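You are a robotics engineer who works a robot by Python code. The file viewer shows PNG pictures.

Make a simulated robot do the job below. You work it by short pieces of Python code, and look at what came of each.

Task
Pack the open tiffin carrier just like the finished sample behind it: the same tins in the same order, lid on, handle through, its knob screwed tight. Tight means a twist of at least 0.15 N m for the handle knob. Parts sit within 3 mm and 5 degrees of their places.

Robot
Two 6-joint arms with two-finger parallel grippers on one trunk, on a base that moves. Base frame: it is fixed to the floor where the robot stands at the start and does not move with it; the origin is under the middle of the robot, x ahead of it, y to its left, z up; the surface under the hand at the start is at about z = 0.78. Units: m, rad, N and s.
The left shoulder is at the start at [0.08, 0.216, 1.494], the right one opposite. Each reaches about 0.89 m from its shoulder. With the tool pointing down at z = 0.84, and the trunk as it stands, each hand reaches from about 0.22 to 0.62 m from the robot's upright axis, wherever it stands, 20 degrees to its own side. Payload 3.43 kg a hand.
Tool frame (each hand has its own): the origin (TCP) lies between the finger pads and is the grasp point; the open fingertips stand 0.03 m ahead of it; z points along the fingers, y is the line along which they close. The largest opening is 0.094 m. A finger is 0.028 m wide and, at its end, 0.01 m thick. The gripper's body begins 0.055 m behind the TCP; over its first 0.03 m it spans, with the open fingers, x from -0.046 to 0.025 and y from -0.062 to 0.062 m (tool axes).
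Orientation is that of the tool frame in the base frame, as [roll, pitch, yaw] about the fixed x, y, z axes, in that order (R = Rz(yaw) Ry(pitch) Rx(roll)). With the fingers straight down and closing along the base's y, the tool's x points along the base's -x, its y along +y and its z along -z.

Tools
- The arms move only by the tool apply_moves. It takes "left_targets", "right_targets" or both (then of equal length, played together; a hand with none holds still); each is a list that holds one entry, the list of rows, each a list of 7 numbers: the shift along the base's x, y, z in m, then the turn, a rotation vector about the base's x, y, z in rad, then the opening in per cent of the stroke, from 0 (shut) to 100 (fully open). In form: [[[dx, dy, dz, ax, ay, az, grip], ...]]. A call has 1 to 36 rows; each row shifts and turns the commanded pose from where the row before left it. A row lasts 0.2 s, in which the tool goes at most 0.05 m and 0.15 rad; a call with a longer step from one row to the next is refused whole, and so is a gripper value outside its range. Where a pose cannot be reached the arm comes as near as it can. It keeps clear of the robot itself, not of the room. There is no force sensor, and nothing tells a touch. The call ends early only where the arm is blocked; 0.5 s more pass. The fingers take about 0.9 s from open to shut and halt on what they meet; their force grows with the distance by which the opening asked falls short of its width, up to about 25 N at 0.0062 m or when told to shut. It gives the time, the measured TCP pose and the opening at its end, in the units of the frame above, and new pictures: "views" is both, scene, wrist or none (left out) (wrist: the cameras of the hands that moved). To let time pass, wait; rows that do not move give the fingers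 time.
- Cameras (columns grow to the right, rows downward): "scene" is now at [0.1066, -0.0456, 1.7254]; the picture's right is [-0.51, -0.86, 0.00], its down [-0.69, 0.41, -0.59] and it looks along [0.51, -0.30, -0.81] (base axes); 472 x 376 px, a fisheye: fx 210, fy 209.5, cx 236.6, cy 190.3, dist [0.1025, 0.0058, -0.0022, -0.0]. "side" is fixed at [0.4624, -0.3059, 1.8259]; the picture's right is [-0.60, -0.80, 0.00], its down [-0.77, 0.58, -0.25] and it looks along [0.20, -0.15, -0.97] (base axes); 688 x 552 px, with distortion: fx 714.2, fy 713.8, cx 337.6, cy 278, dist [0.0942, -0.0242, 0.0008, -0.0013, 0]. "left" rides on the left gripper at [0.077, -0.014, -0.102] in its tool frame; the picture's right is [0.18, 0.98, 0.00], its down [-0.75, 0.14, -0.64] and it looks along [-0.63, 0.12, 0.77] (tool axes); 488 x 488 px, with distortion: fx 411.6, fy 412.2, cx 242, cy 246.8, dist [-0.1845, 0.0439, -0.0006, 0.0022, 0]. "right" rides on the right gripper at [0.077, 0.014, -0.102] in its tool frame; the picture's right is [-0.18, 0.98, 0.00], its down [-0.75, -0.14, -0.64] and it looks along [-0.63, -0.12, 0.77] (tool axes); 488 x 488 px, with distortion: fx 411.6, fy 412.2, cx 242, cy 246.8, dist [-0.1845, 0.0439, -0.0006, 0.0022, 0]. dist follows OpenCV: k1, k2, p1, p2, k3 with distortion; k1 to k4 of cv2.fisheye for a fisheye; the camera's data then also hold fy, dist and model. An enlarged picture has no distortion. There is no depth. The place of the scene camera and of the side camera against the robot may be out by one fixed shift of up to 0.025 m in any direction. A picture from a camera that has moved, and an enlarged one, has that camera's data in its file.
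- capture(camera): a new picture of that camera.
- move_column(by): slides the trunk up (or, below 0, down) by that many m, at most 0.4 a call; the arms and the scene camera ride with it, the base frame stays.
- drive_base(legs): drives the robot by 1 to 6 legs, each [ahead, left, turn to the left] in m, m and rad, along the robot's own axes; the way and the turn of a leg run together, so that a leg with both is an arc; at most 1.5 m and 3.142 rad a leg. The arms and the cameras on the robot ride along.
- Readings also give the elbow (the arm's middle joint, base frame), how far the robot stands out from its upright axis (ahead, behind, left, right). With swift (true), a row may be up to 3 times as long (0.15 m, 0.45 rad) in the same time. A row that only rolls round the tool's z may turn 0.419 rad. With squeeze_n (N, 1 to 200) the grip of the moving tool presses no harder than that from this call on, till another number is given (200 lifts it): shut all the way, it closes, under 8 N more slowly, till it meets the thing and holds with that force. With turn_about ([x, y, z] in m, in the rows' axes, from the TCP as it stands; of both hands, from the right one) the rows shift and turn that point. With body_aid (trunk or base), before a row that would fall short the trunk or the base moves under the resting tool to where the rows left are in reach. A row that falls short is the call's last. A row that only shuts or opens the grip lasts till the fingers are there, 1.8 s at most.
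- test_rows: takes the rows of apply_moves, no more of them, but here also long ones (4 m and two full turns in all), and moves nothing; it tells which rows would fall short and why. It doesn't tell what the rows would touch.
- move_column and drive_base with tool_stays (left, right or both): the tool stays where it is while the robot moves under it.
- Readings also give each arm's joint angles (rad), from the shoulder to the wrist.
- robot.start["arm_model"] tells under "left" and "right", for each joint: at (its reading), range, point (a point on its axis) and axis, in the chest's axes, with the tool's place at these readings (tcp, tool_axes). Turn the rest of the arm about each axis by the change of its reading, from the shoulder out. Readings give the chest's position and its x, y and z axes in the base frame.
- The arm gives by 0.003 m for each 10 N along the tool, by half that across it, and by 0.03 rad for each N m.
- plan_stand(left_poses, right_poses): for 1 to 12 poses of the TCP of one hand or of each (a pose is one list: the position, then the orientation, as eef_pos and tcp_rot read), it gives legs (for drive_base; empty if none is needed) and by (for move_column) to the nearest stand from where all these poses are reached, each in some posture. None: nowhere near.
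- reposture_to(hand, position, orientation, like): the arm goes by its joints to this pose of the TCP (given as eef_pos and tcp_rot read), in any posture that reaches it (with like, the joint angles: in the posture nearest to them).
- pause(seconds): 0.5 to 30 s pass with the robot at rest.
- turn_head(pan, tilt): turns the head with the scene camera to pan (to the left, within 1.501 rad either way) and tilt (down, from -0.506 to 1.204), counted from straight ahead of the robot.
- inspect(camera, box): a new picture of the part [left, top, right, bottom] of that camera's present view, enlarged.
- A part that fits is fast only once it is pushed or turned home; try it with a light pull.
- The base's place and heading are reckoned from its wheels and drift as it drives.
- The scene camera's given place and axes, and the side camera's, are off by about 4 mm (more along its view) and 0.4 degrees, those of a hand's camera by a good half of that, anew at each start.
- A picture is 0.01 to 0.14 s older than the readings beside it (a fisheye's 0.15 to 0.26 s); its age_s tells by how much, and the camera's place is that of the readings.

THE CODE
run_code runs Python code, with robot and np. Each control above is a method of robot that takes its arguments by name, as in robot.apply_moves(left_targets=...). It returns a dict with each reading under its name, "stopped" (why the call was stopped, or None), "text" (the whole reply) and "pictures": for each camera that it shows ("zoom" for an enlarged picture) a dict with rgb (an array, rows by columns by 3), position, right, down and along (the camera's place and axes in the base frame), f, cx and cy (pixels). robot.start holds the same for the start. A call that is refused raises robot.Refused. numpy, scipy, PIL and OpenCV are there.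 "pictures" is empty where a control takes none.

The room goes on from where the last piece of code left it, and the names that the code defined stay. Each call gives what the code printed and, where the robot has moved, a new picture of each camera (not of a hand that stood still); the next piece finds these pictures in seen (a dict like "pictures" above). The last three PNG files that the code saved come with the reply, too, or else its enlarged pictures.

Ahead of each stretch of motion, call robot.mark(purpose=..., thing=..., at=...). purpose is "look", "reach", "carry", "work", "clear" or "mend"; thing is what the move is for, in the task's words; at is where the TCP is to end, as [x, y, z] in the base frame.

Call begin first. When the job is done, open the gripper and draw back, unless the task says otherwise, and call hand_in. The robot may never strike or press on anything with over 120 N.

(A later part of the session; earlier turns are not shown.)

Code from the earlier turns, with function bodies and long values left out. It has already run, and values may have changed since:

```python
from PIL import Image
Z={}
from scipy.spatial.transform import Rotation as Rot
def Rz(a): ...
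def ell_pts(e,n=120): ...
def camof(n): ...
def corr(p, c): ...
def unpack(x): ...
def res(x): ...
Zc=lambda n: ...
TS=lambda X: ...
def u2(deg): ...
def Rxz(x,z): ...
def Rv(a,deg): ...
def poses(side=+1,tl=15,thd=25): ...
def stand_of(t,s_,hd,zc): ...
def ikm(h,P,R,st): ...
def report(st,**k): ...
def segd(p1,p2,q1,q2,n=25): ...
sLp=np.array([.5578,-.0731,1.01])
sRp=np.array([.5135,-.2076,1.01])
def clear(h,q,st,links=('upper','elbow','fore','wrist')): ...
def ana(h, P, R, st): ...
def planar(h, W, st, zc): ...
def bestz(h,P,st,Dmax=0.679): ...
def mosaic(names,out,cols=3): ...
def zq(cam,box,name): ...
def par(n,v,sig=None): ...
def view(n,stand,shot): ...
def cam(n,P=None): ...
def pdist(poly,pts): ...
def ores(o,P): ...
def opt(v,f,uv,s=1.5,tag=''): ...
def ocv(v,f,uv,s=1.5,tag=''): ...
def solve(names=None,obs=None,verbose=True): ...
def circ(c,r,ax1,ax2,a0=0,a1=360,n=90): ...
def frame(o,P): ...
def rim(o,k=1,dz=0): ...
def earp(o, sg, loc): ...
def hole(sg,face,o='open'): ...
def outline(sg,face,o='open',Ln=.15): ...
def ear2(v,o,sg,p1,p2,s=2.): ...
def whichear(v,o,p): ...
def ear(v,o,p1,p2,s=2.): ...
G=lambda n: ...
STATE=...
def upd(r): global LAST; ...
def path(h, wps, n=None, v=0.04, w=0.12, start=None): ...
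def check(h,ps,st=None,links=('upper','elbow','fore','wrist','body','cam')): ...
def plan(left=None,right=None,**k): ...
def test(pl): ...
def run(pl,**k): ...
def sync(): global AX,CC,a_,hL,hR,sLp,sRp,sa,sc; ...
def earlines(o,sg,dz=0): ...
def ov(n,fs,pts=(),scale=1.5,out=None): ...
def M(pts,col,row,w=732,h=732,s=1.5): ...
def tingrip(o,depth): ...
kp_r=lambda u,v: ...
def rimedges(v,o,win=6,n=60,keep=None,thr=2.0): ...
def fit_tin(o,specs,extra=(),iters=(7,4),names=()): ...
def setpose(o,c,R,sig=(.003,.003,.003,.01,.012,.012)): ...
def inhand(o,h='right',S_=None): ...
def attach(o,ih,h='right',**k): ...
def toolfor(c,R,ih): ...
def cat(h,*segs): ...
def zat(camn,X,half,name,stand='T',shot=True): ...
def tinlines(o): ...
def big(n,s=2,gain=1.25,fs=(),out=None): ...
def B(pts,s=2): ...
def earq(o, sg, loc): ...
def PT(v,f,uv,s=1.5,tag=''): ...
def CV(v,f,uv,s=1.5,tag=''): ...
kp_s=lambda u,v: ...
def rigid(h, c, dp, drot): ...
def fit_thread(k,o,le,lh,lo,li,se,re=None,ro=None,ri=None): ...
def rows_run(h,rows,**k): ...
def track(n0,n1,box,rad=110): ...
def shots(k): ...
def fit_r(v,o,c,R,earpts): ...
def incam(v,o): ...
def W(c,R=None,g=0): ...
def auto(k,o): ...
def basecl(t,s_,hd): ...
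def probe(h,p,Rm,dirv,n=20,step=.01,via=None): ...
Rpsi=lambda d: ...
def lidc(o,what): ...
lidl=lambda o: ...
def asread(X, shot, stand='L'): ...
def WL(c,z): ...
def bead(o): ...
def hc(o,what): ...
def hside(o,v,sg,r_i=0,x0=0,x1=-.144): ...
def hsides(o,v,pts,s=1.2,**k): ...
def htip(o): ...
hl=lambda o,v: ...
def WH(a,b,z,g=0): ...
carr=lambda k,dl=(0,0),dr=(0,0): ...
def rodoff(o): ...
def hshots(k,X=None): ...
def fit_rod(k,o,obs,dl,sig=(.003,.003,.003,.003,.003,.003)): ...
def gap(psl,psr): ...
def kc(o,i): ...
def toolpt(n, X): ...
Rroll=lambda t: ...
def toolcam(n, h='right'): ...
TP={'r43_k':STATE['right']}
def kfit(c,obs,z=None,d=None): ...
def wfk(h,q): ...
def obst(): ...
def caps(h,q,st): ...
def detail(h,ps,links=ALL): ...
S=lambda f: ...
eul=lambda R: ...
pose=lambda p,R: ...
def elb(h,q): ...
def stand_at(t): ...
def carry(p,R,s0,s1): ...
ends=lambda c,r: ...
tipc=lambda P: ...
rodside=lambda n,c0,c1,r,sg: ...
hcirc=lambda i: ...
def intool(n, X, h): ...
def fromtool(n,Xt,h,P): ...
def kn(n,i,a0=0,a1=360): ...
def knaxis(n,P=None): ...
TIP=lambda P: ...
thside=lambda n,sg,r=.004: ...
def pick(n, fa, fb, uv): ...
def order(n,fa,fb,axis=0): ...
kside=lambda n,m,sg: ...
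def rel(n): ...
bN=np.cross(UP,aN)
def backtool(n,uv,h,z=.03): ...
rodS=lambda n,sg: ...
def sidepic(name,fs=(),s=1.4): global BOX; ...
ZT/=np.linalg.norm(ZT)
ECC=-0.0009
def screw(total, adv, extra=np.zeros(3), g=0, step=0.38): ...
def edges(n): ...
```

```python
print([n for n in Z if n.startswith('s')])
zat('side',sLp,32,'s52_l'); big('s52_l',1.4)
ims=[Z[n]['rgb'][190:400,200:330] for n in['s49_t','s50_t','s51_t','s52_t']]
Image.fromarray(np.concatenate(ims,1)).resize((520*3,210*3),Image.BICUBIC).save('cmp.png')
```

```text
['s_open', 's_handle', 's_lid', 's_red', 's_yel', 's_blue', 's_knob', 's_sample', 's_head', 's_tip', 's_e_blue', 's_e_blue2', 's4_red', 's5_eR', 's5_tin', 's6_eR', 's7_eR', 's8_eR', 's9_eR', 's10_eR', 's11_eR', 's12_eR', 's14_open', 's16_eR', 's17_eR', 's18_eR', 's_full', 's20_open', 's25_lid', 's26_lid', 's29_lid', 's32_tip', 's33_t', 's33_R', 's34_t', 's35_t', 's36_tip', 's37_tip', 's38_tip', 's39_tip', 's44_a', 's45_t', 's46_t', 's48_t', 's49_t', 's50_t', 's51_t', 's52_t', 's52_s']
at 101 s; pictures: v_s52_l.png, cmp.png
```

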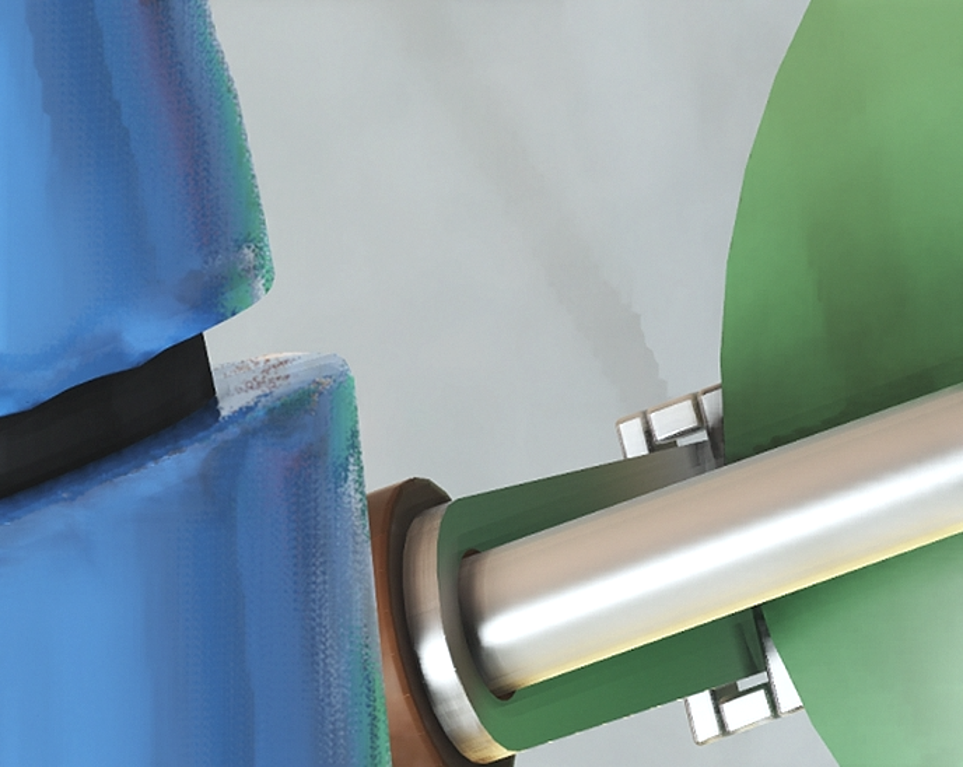

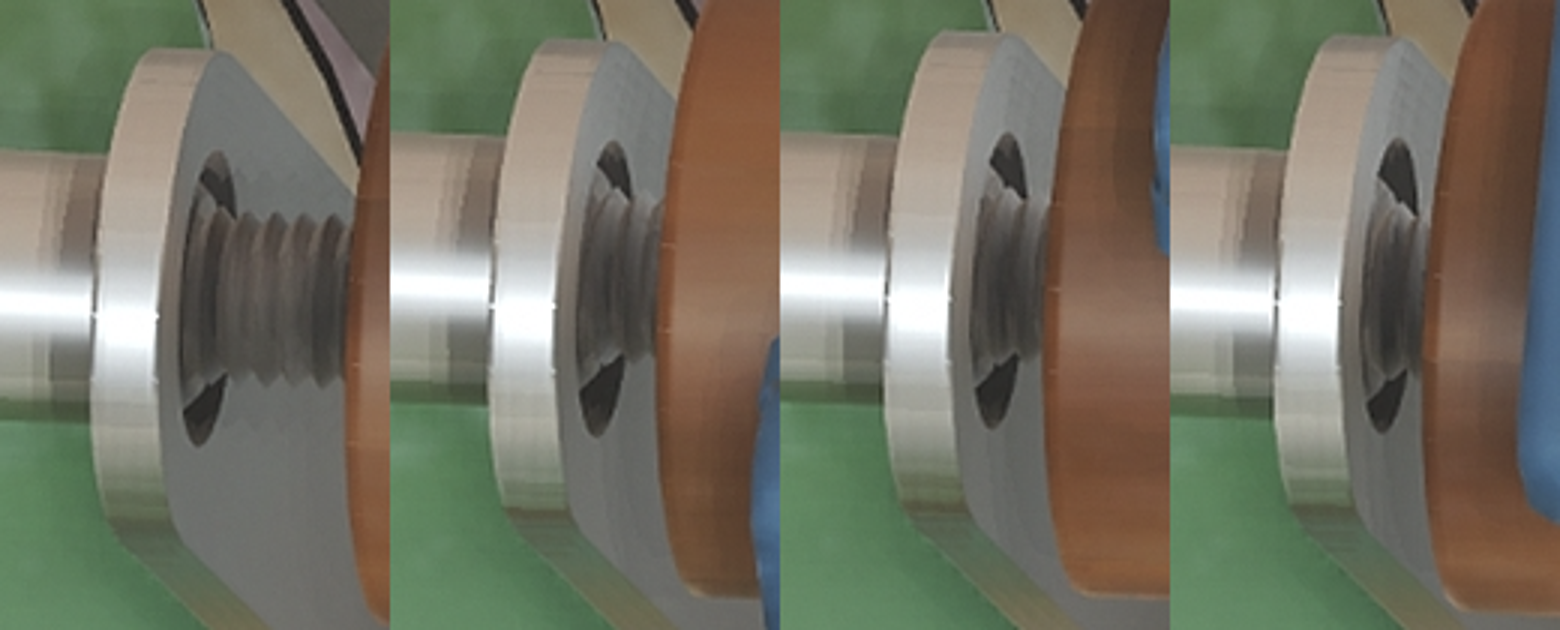

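```python
zq('scene',[130,195,230,300],'h52_a'); big('h52_a',2,gain=1.5)
zq('left',[0,40,330,370],'l52_a'); big('l52_a',1.6)
ims=[Z[n]['rgb'] for n in['s_sample','s_open']]; Image.fromarray(np.concatenate(ims,1)).save('cmp.png')
```

```text
at 101 s; pictures: v_h52_a.png, v_l52_a.png, cmp.png
```

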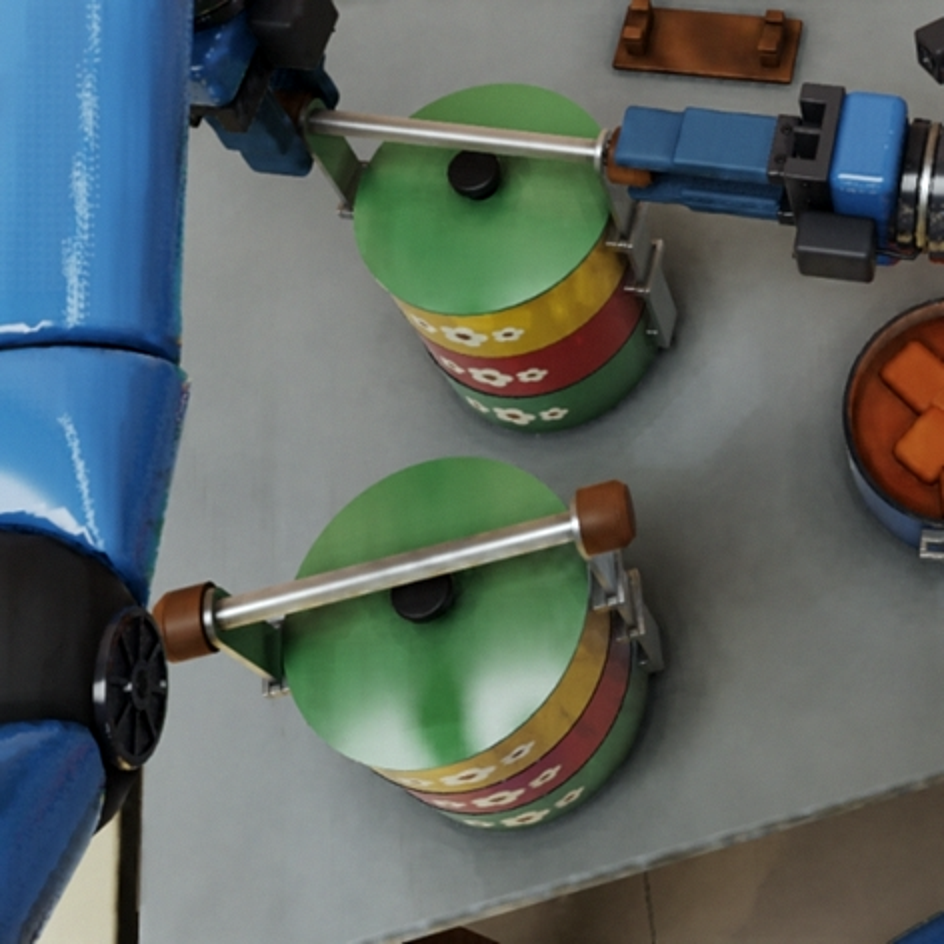

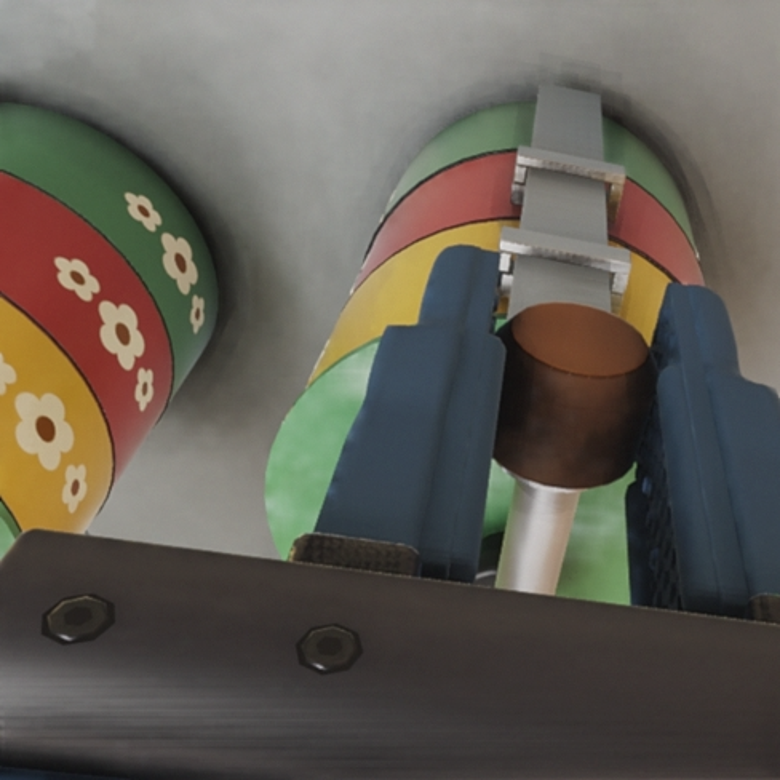

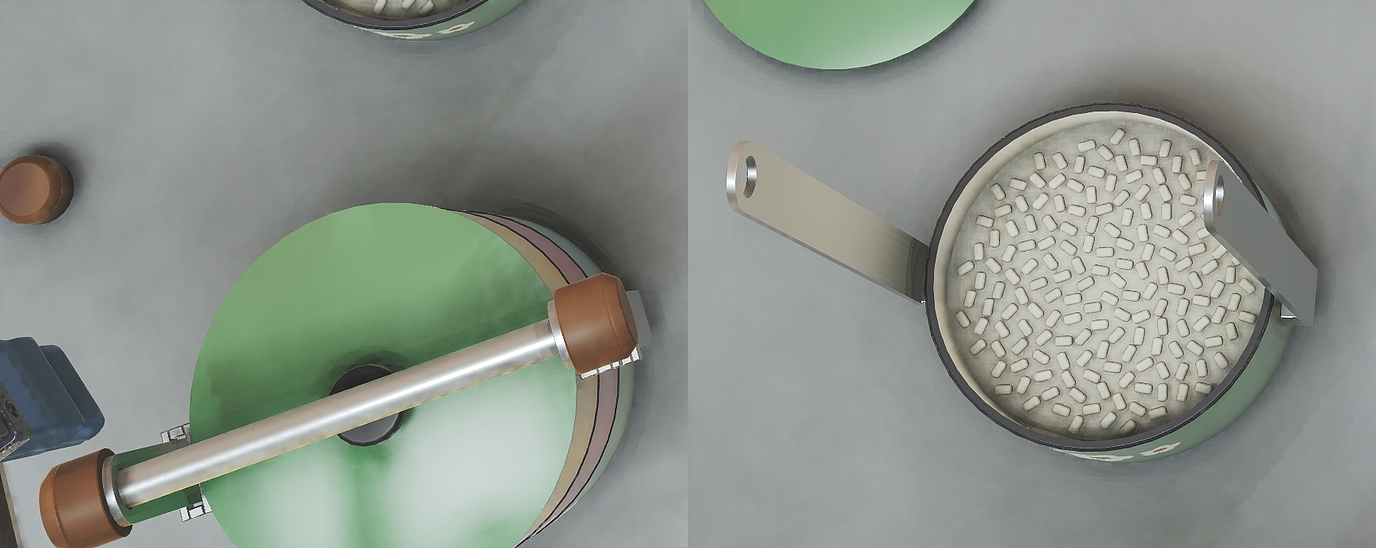

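```python
def regrip(back,sh=np.zeros(3),g=41):
    n=int(np.ceil(back/.415))
    rows=[np.r_[0,0,0,0,0,0,g]]
    if np.linalg.norm(sh)>0: rows+=[np.r_[sh,-ZT*.14,g]]; back-=.14; n=int(np.ceil(back/.415))
    rows+=[np.r_[0,0,0,-ZT*back/n,g]]*n
    return rows
rows_run('right',regrip(5.8,bN*.0005),views='none')
sidepic('s53_t')
zq('right',[150,60,350,260],'r53_t'); view('r53_t','N','r53'); TP['r53_t']=STATE['right']; big('r53_t',1.6,gain=1.3)
```

```text
right [ 0.6473 -0.3239  1.0116] rpy [-1.567, 0.49, -0.683] w 0.0387 q [ 0.284 -0.082  0.     1.426  1.663 -1.206 -2.896] t 104.9 stopped None
at 105 s; pictures: scene, right, side, v_s53_t.png, v_r53_t.png
```

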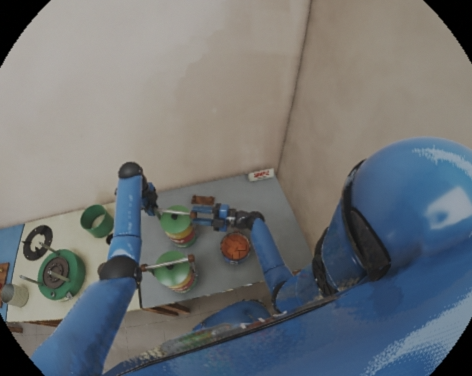

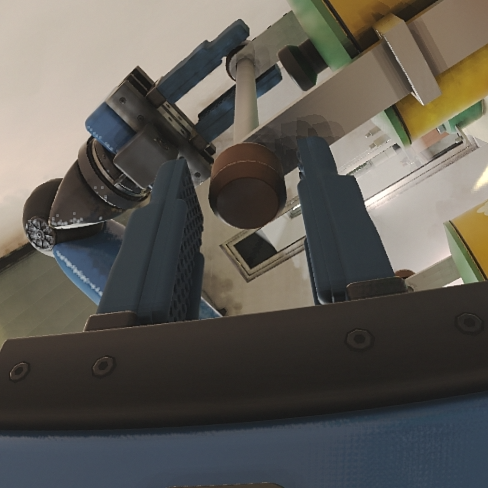

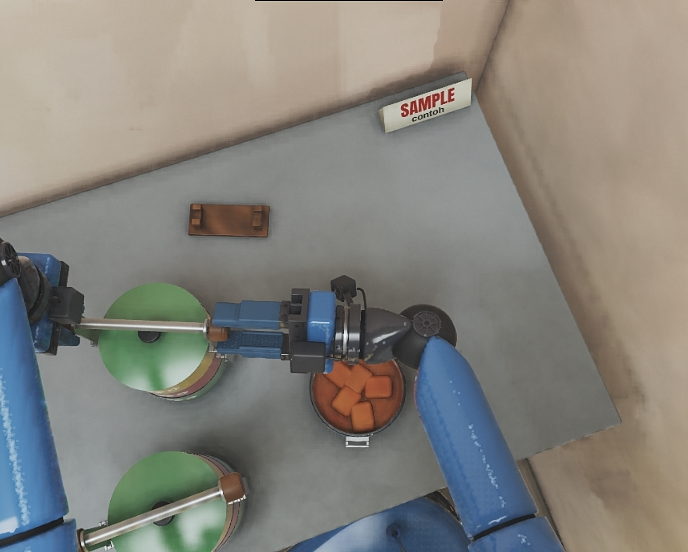

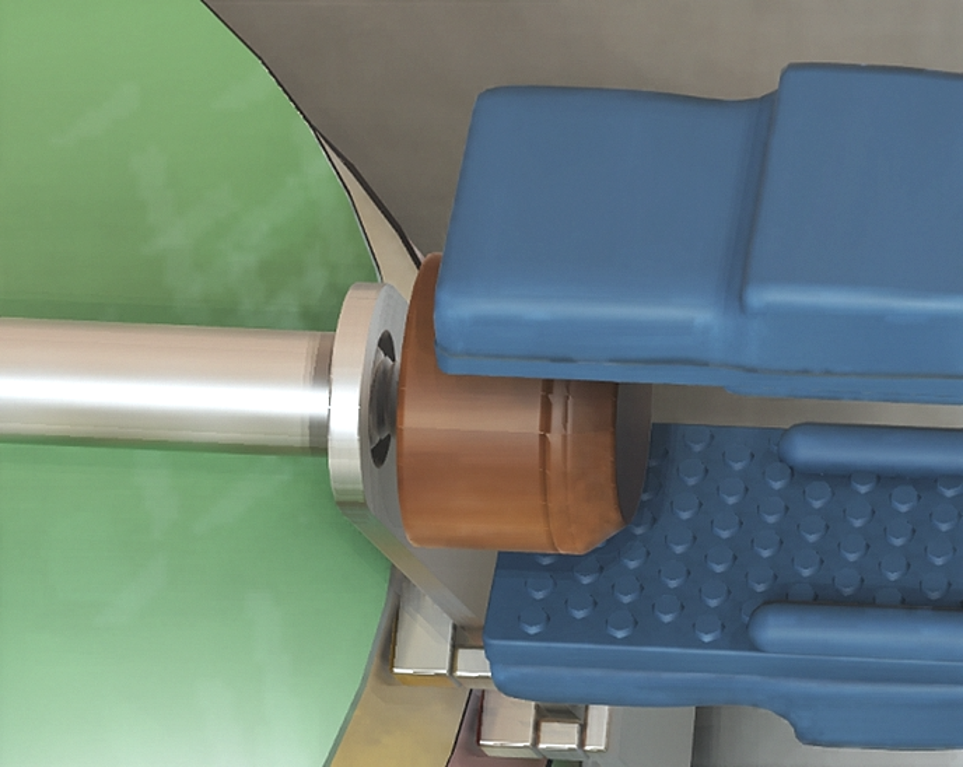

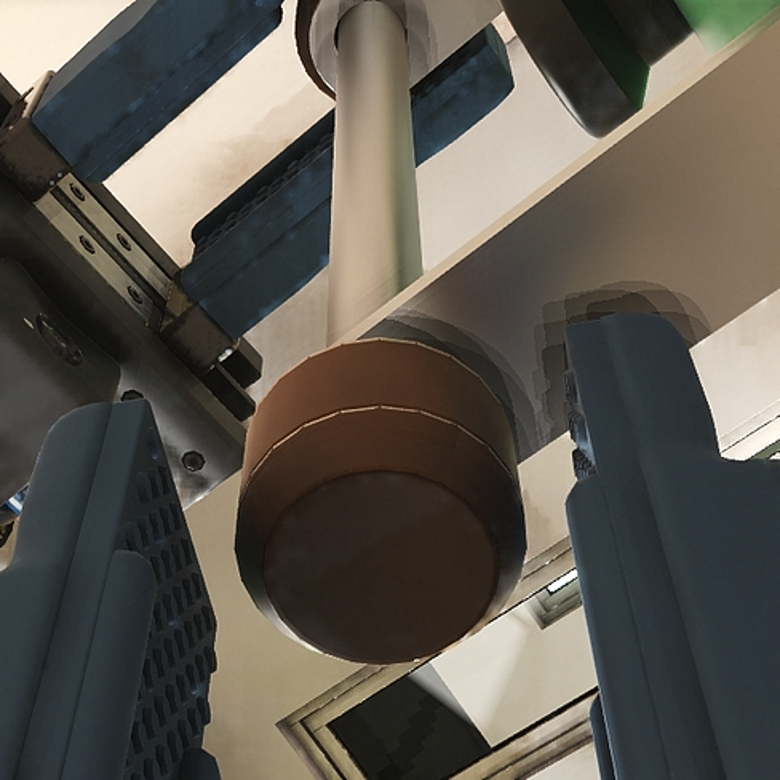

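```python
ECC=-0.0003
rows_run('right',[np.r_[0,0,0,0,0,0,0]]+screw(2.9,.0006),views='none')
def pics(k):
    sidepic('s%d_t'%k)
    zq('right',[195,135,295,235],'r%d_t'%k); zq('left',[190,150,290,250],'l%d_t'%k)
    g=lambda a:np.clip(255*(a/255.)**.6,0,255).astype(np.uint8)
    Image.fromarray(np.concatenate([g(Z['r%d_t'%k]['rgb']),g(Z['l%d_t'%k]['rgb'])],1)).resize((1464,732),Image.BICUBIC).save('hands%d.png'%k)
pics(54)
```

```text
right [ 0.6458 -0.3226  1.0114] rpy [1.57, -0.257, 2.46] w 0.027 q [ 0.283 -0.082  0.     1.428  1.66  -1.208  0.016] t 108.0 stopped None
at 108 s; pictures: scene, right, side, v_s54_t.png, hands54.png
```

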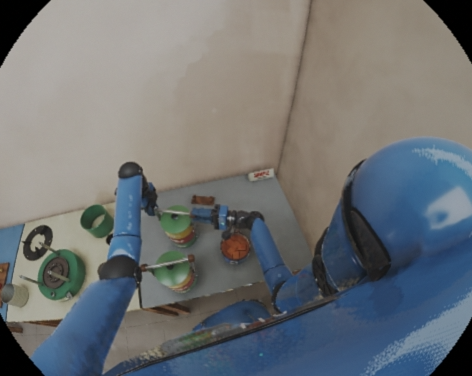

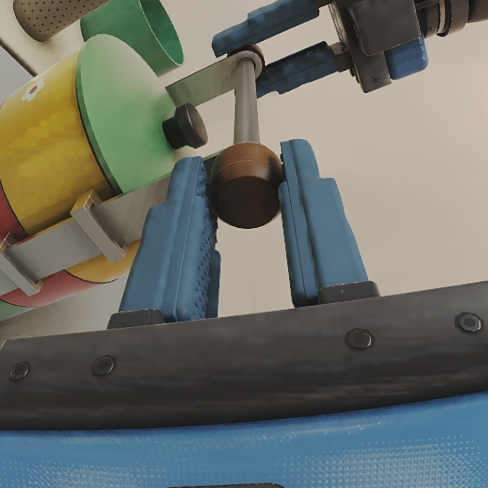

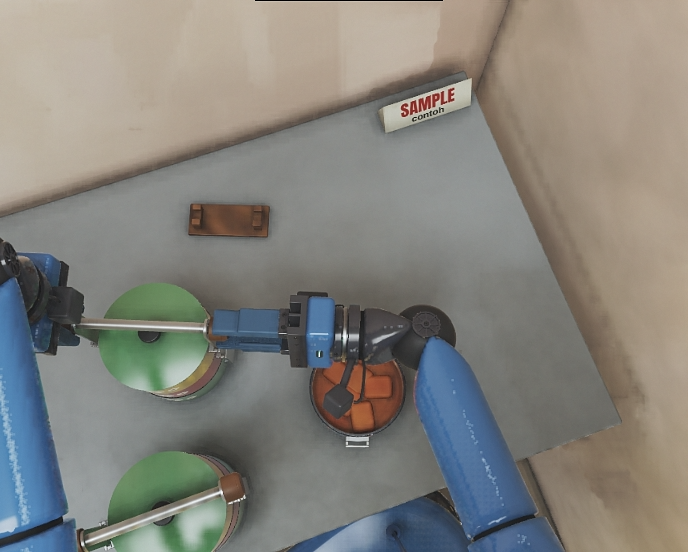

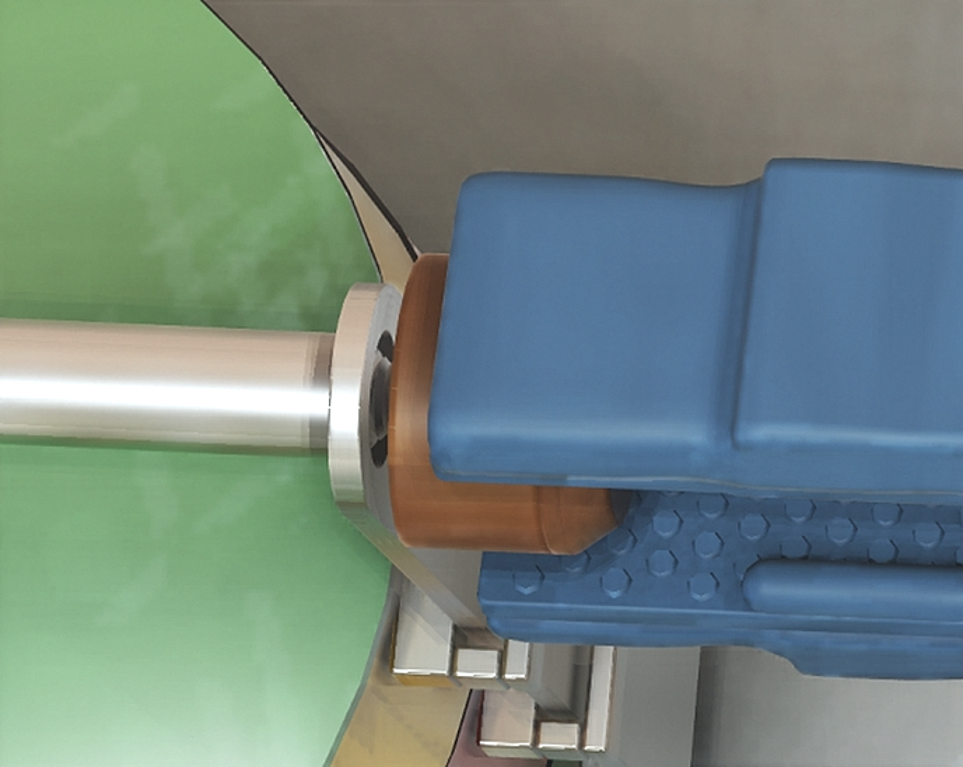

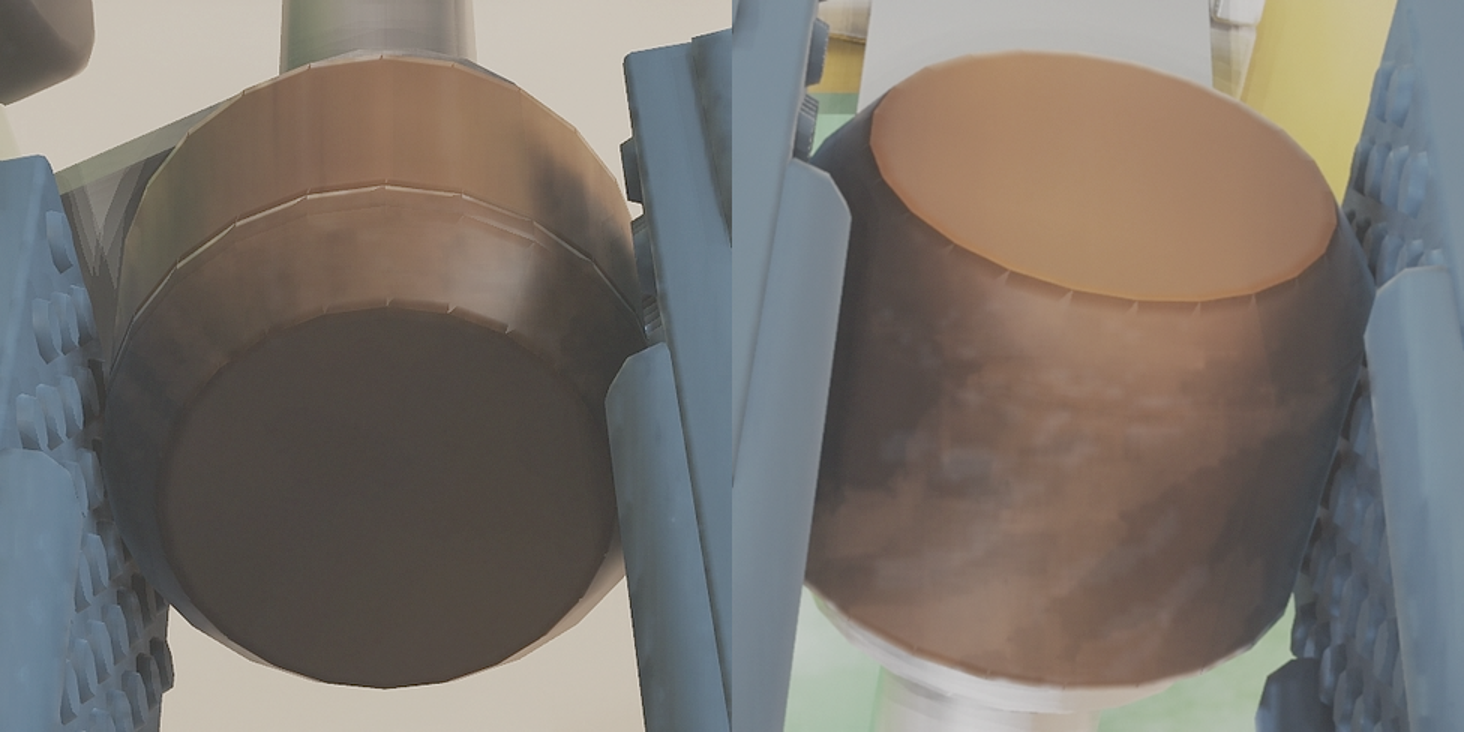

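```python
rows_run('right',screw(2.9,.0008),views='none'); pics(55)
```

```text
right [ 0.6485 -0.3227  1.0111] rpy [-1.567, 0.01, -0.684] w 0.027 q [ 0.283 -0.079  0.     1.422  1.663 -1.206  2.908] t 110.5 stopped None
at 110 s; pictures: scene, right, side, v_s55_t.png, hands55.png
```

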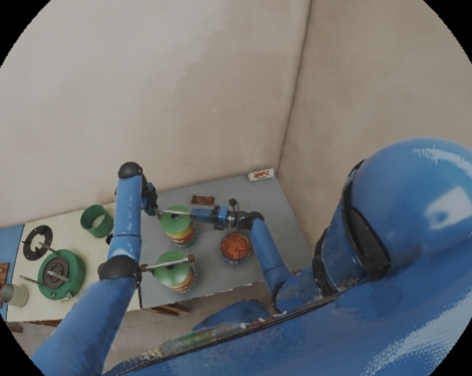

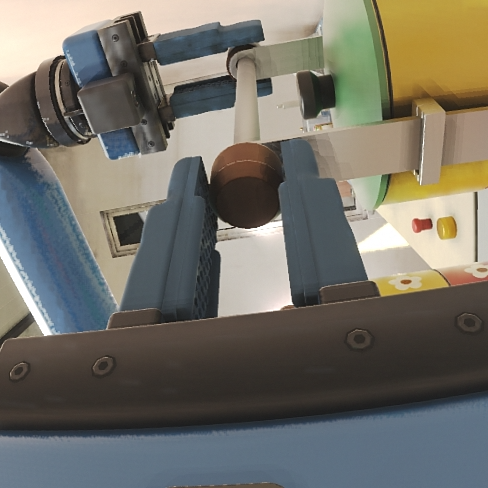

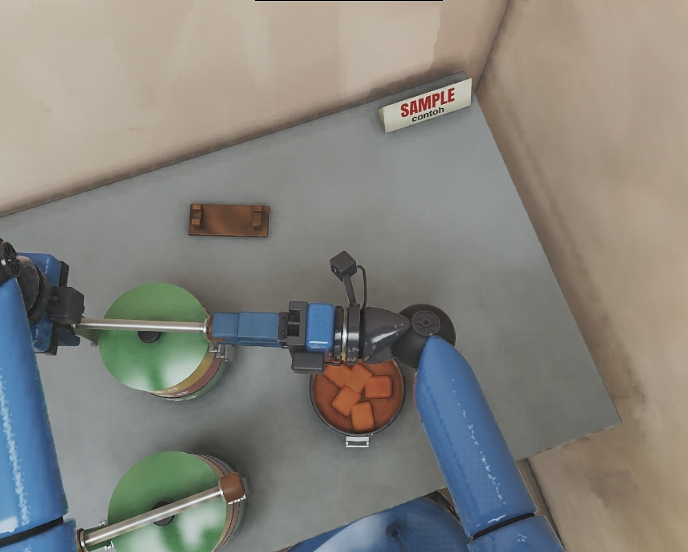

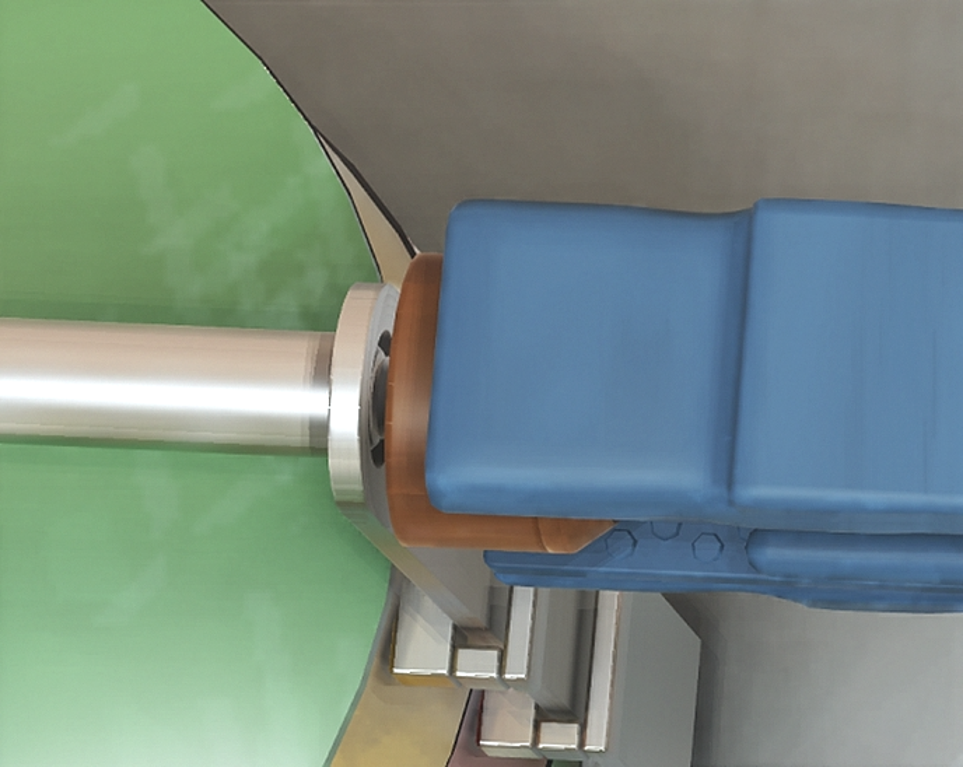

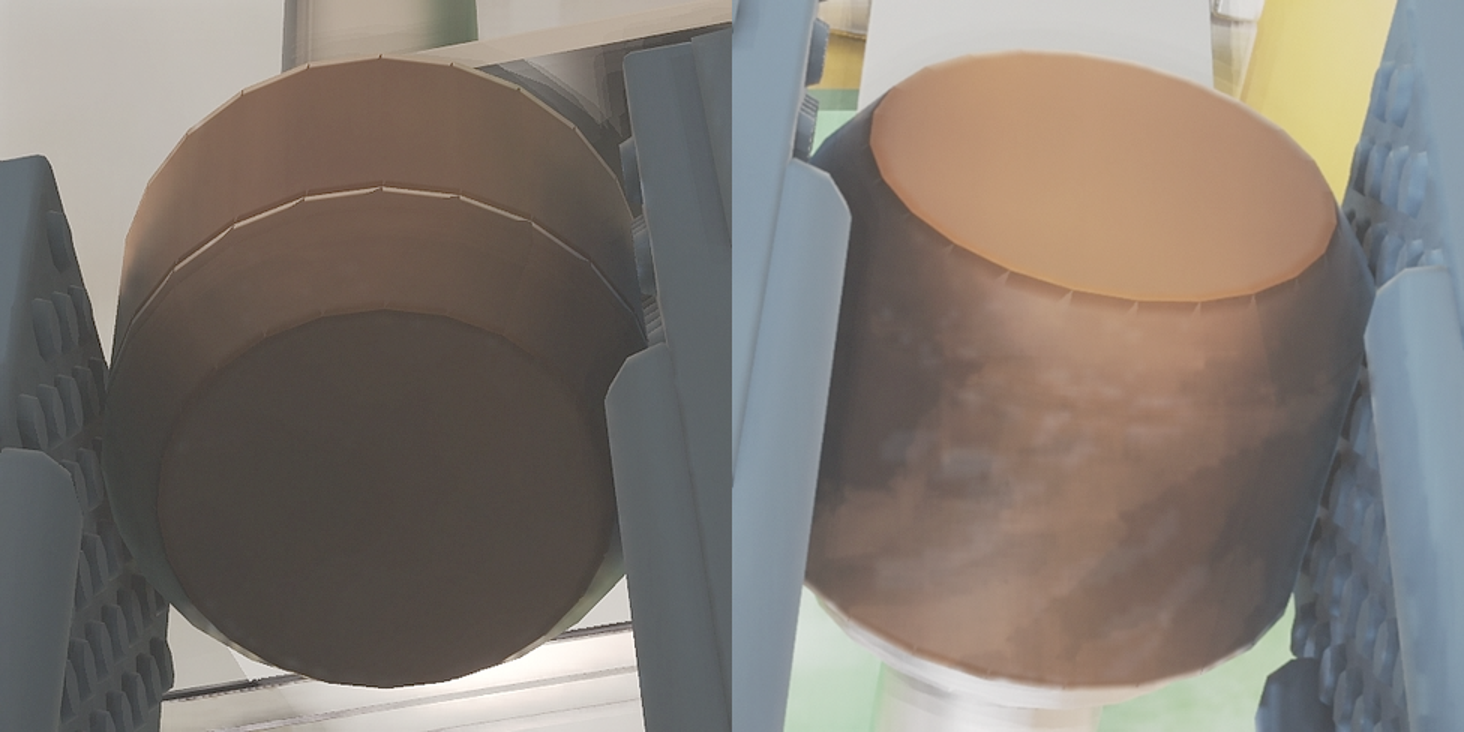

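```python
rows_run('right',regrip(5.8)+[np.r_[0,0,0,0,0,0,0]],views='none')
zq('right',[195,135,295,235],'r56_a')
ECC=0.0
rows_run('right',screw(2.9,.0006),views='none'); pics(56)
g=lambda a:np.clip(255*(a/255.)**.6,0,255).astype(np.uint8)
Image.fromarray(np.concatenate([g(Z[n]['rgb']) for n in['r56_a','r56_t','l56_t']],1)).resize((1830,610),Image.BICUBIC).save('hands56.png')
```

```text
right [ 0.6497 -0.3224  1.0109] rpy [-1.568, 0.491, -0.682] w 0.0271 q [ 0.281 -0.077  0.     1.422  1.663 -1.204 -2.894] t 115.0 stopped None
right [ 0.647  -0.3217  1.0108] rpy [1.57, -0.257, 2.461] w 0.0271 q [ 0.279 -0.079  0.     1.426  1.66  -1.204  0.017] t 117.3 stopped None
at 117 s; pictures: scene, right, side, v_s56_t.png, hands56.png
```

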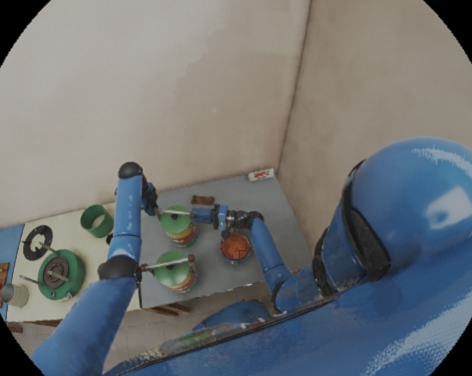

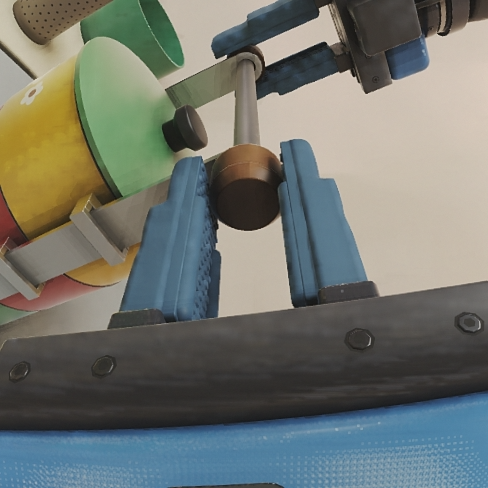

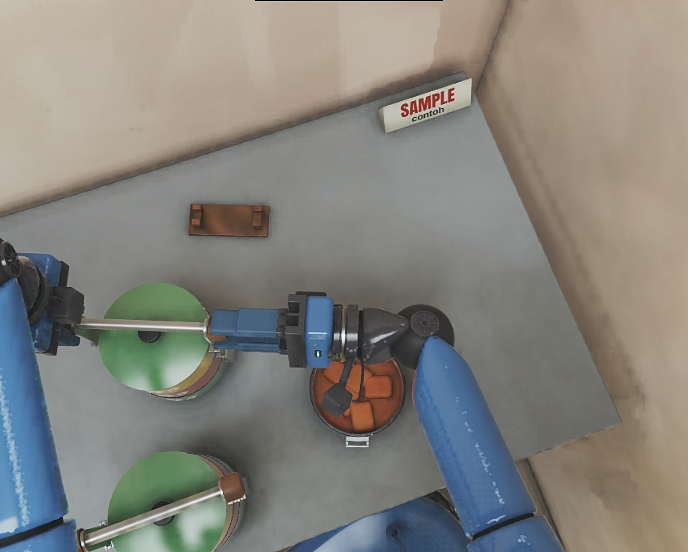

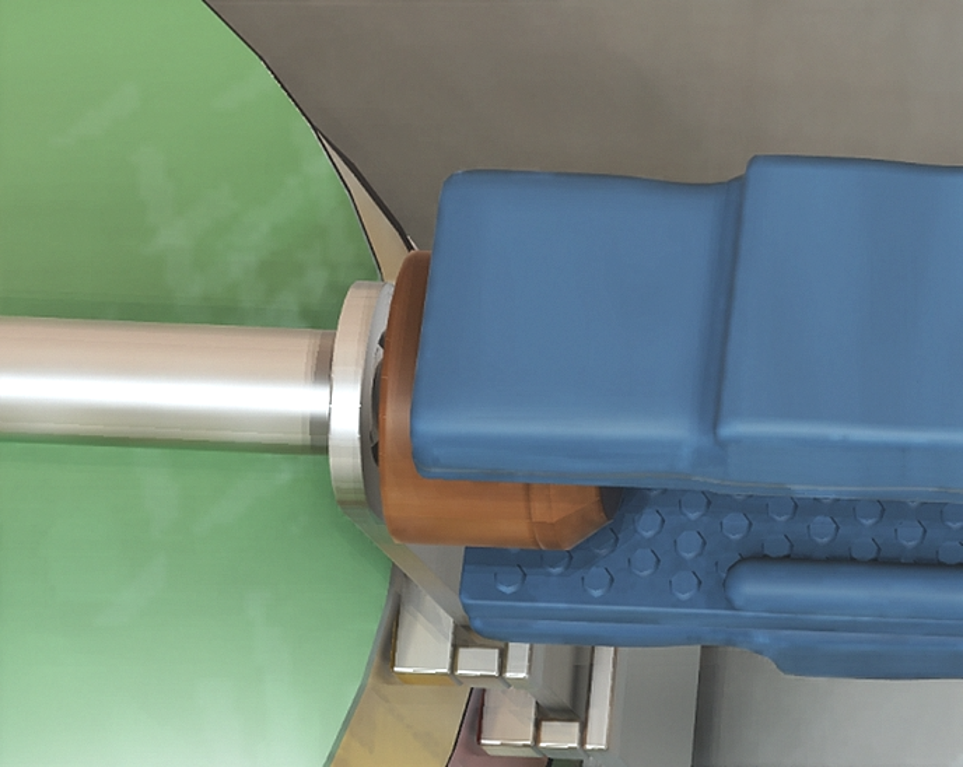

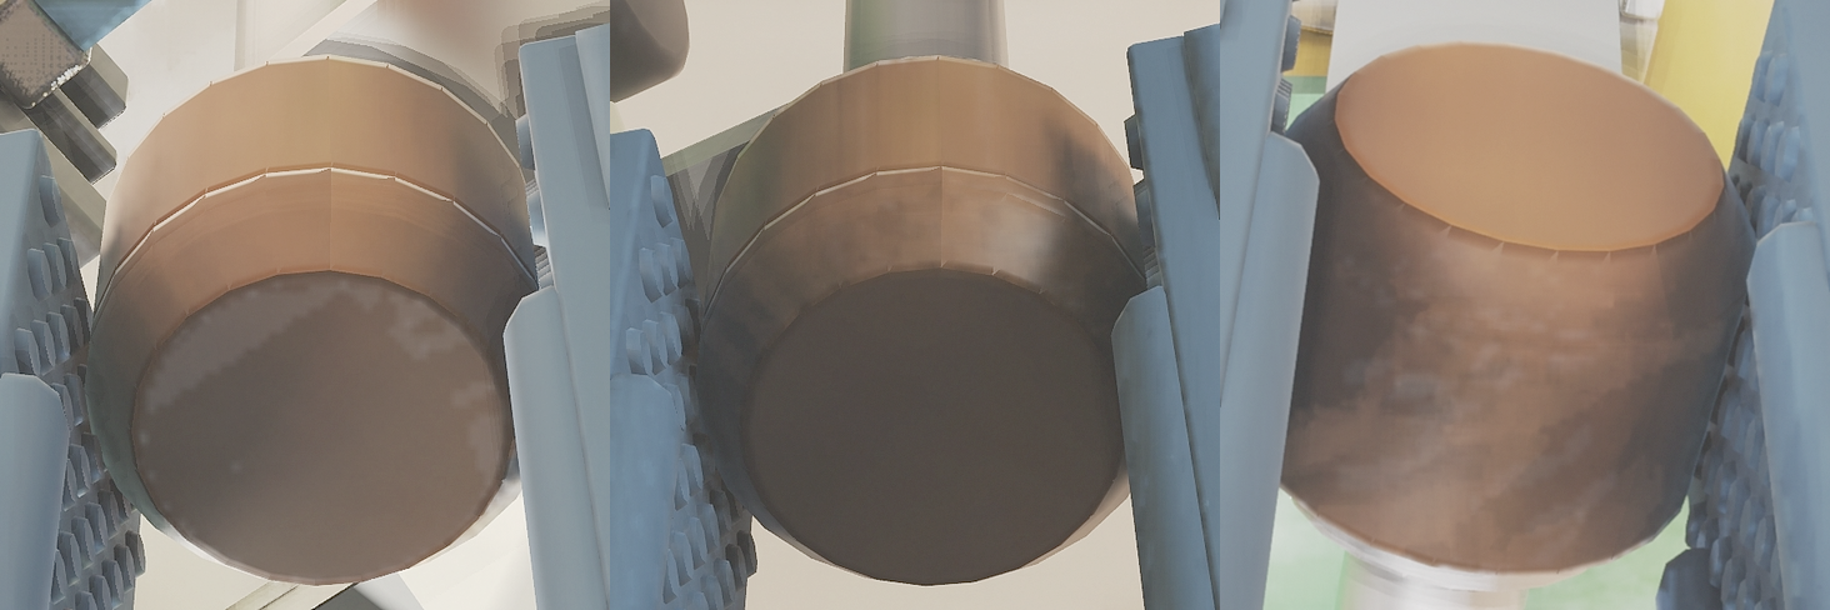

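```python
rows_run('right',screw(2.9,.0004),views='none'); pics(57)
Image.fromarray(np.concatenate([g(Z[n]['rgb']) for n in['r56_t','r57_t','l57_t']],1)).resize((1830,610),Image.BICUBIC).save('hands57.png')
```

```text
right [ 0.6493 -0.3217  1.0113] rpy [-1.567, 0.011, -0.686] w 0.0271 q [ 0.276 -0.08   0.     1.428  1.663 -1.196  2.911] t 119.6 stopped None
at 120 s; pictures: scene, right, side, v_s57_t.png, hands57.png
```

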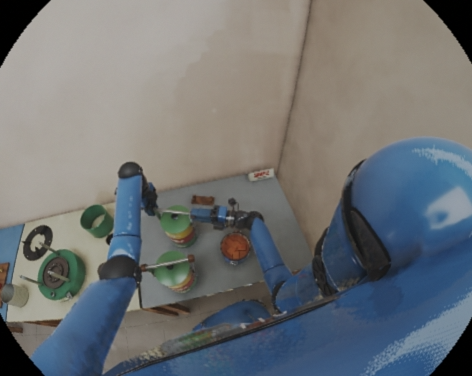

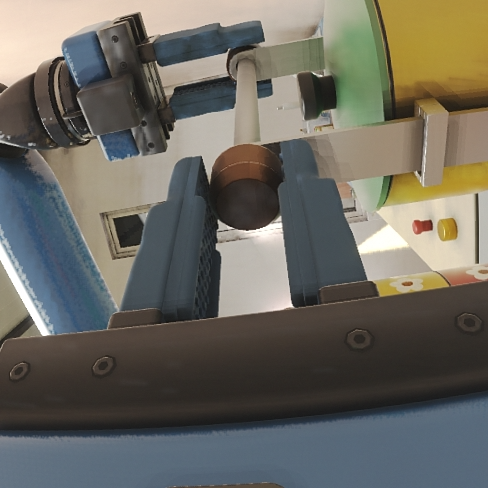

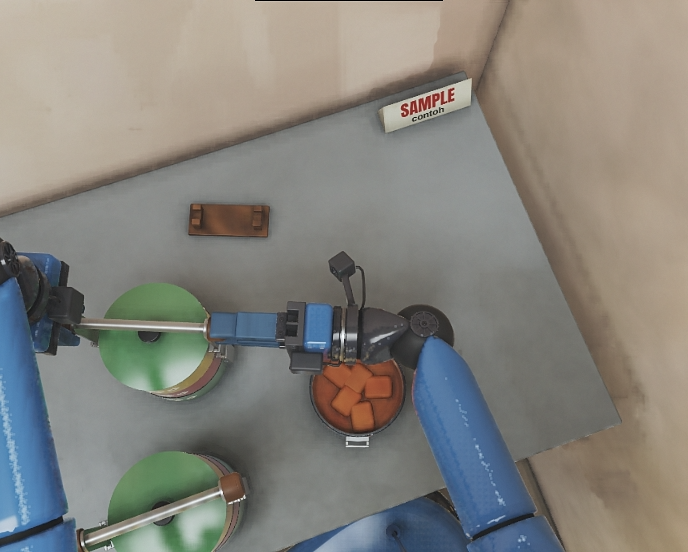

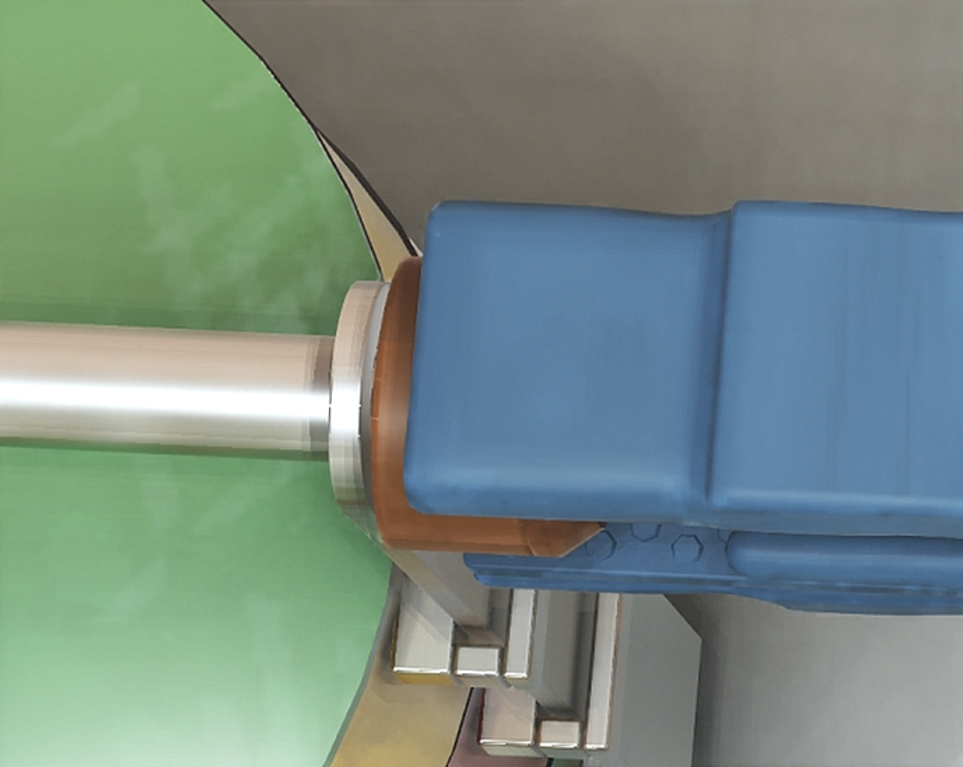

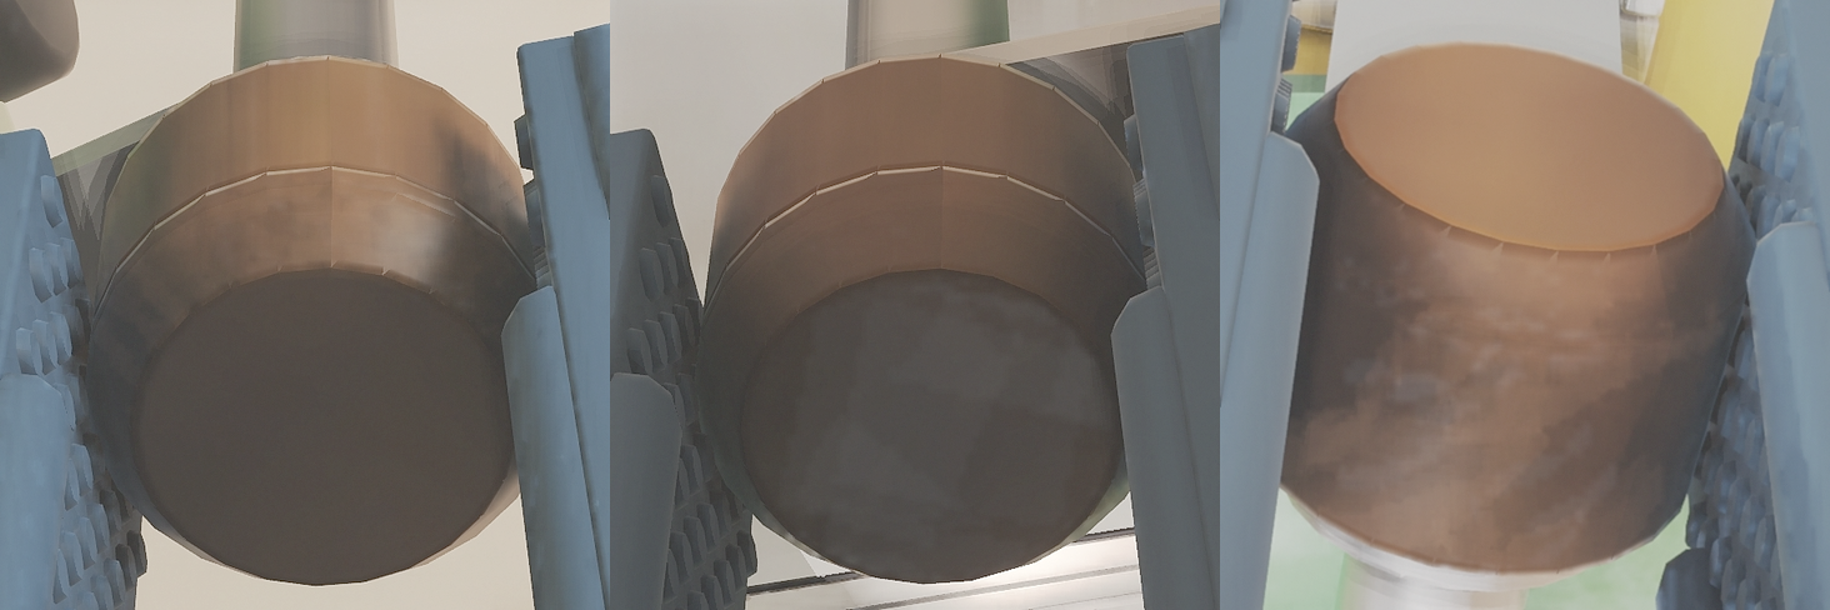

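```python
rows_run('right',regrip(5.8)+[np.r_[0,0,0,0,0,0,0]],views='none')
zq('right',[195,135,295,235],'r58_a')
rows_run('right',screw(1.7,.0002),views='none'); pics(58)
Image.fromarray(np.concatenate([g(Z[n]['rgb']) for n in['r58_a','r58_t','l58_t']],1)).resize((1830,610),Image.BICUBIC).save('hands58.png')
```

```text
right [ 0.649  -0.3222  1.0112] rpy [-1.57, 0.495, -0.686] w 0.0265 q [ 0.279 -0.08   0.     1.426  1.662 -1.199 -2.89 ] t 124.1 stopped None
right [ 0.649  -0.3217  1.0111] rpy [1.574, 0.947, 2.459] w 0.0265 q [ 0.278 -0.08   0.     1.429  1.658 -1.197 -1.187] t 125.9 stopped None
at 126 s; pictures: scene, right, side, v_s58_t.png, hands58.png
```

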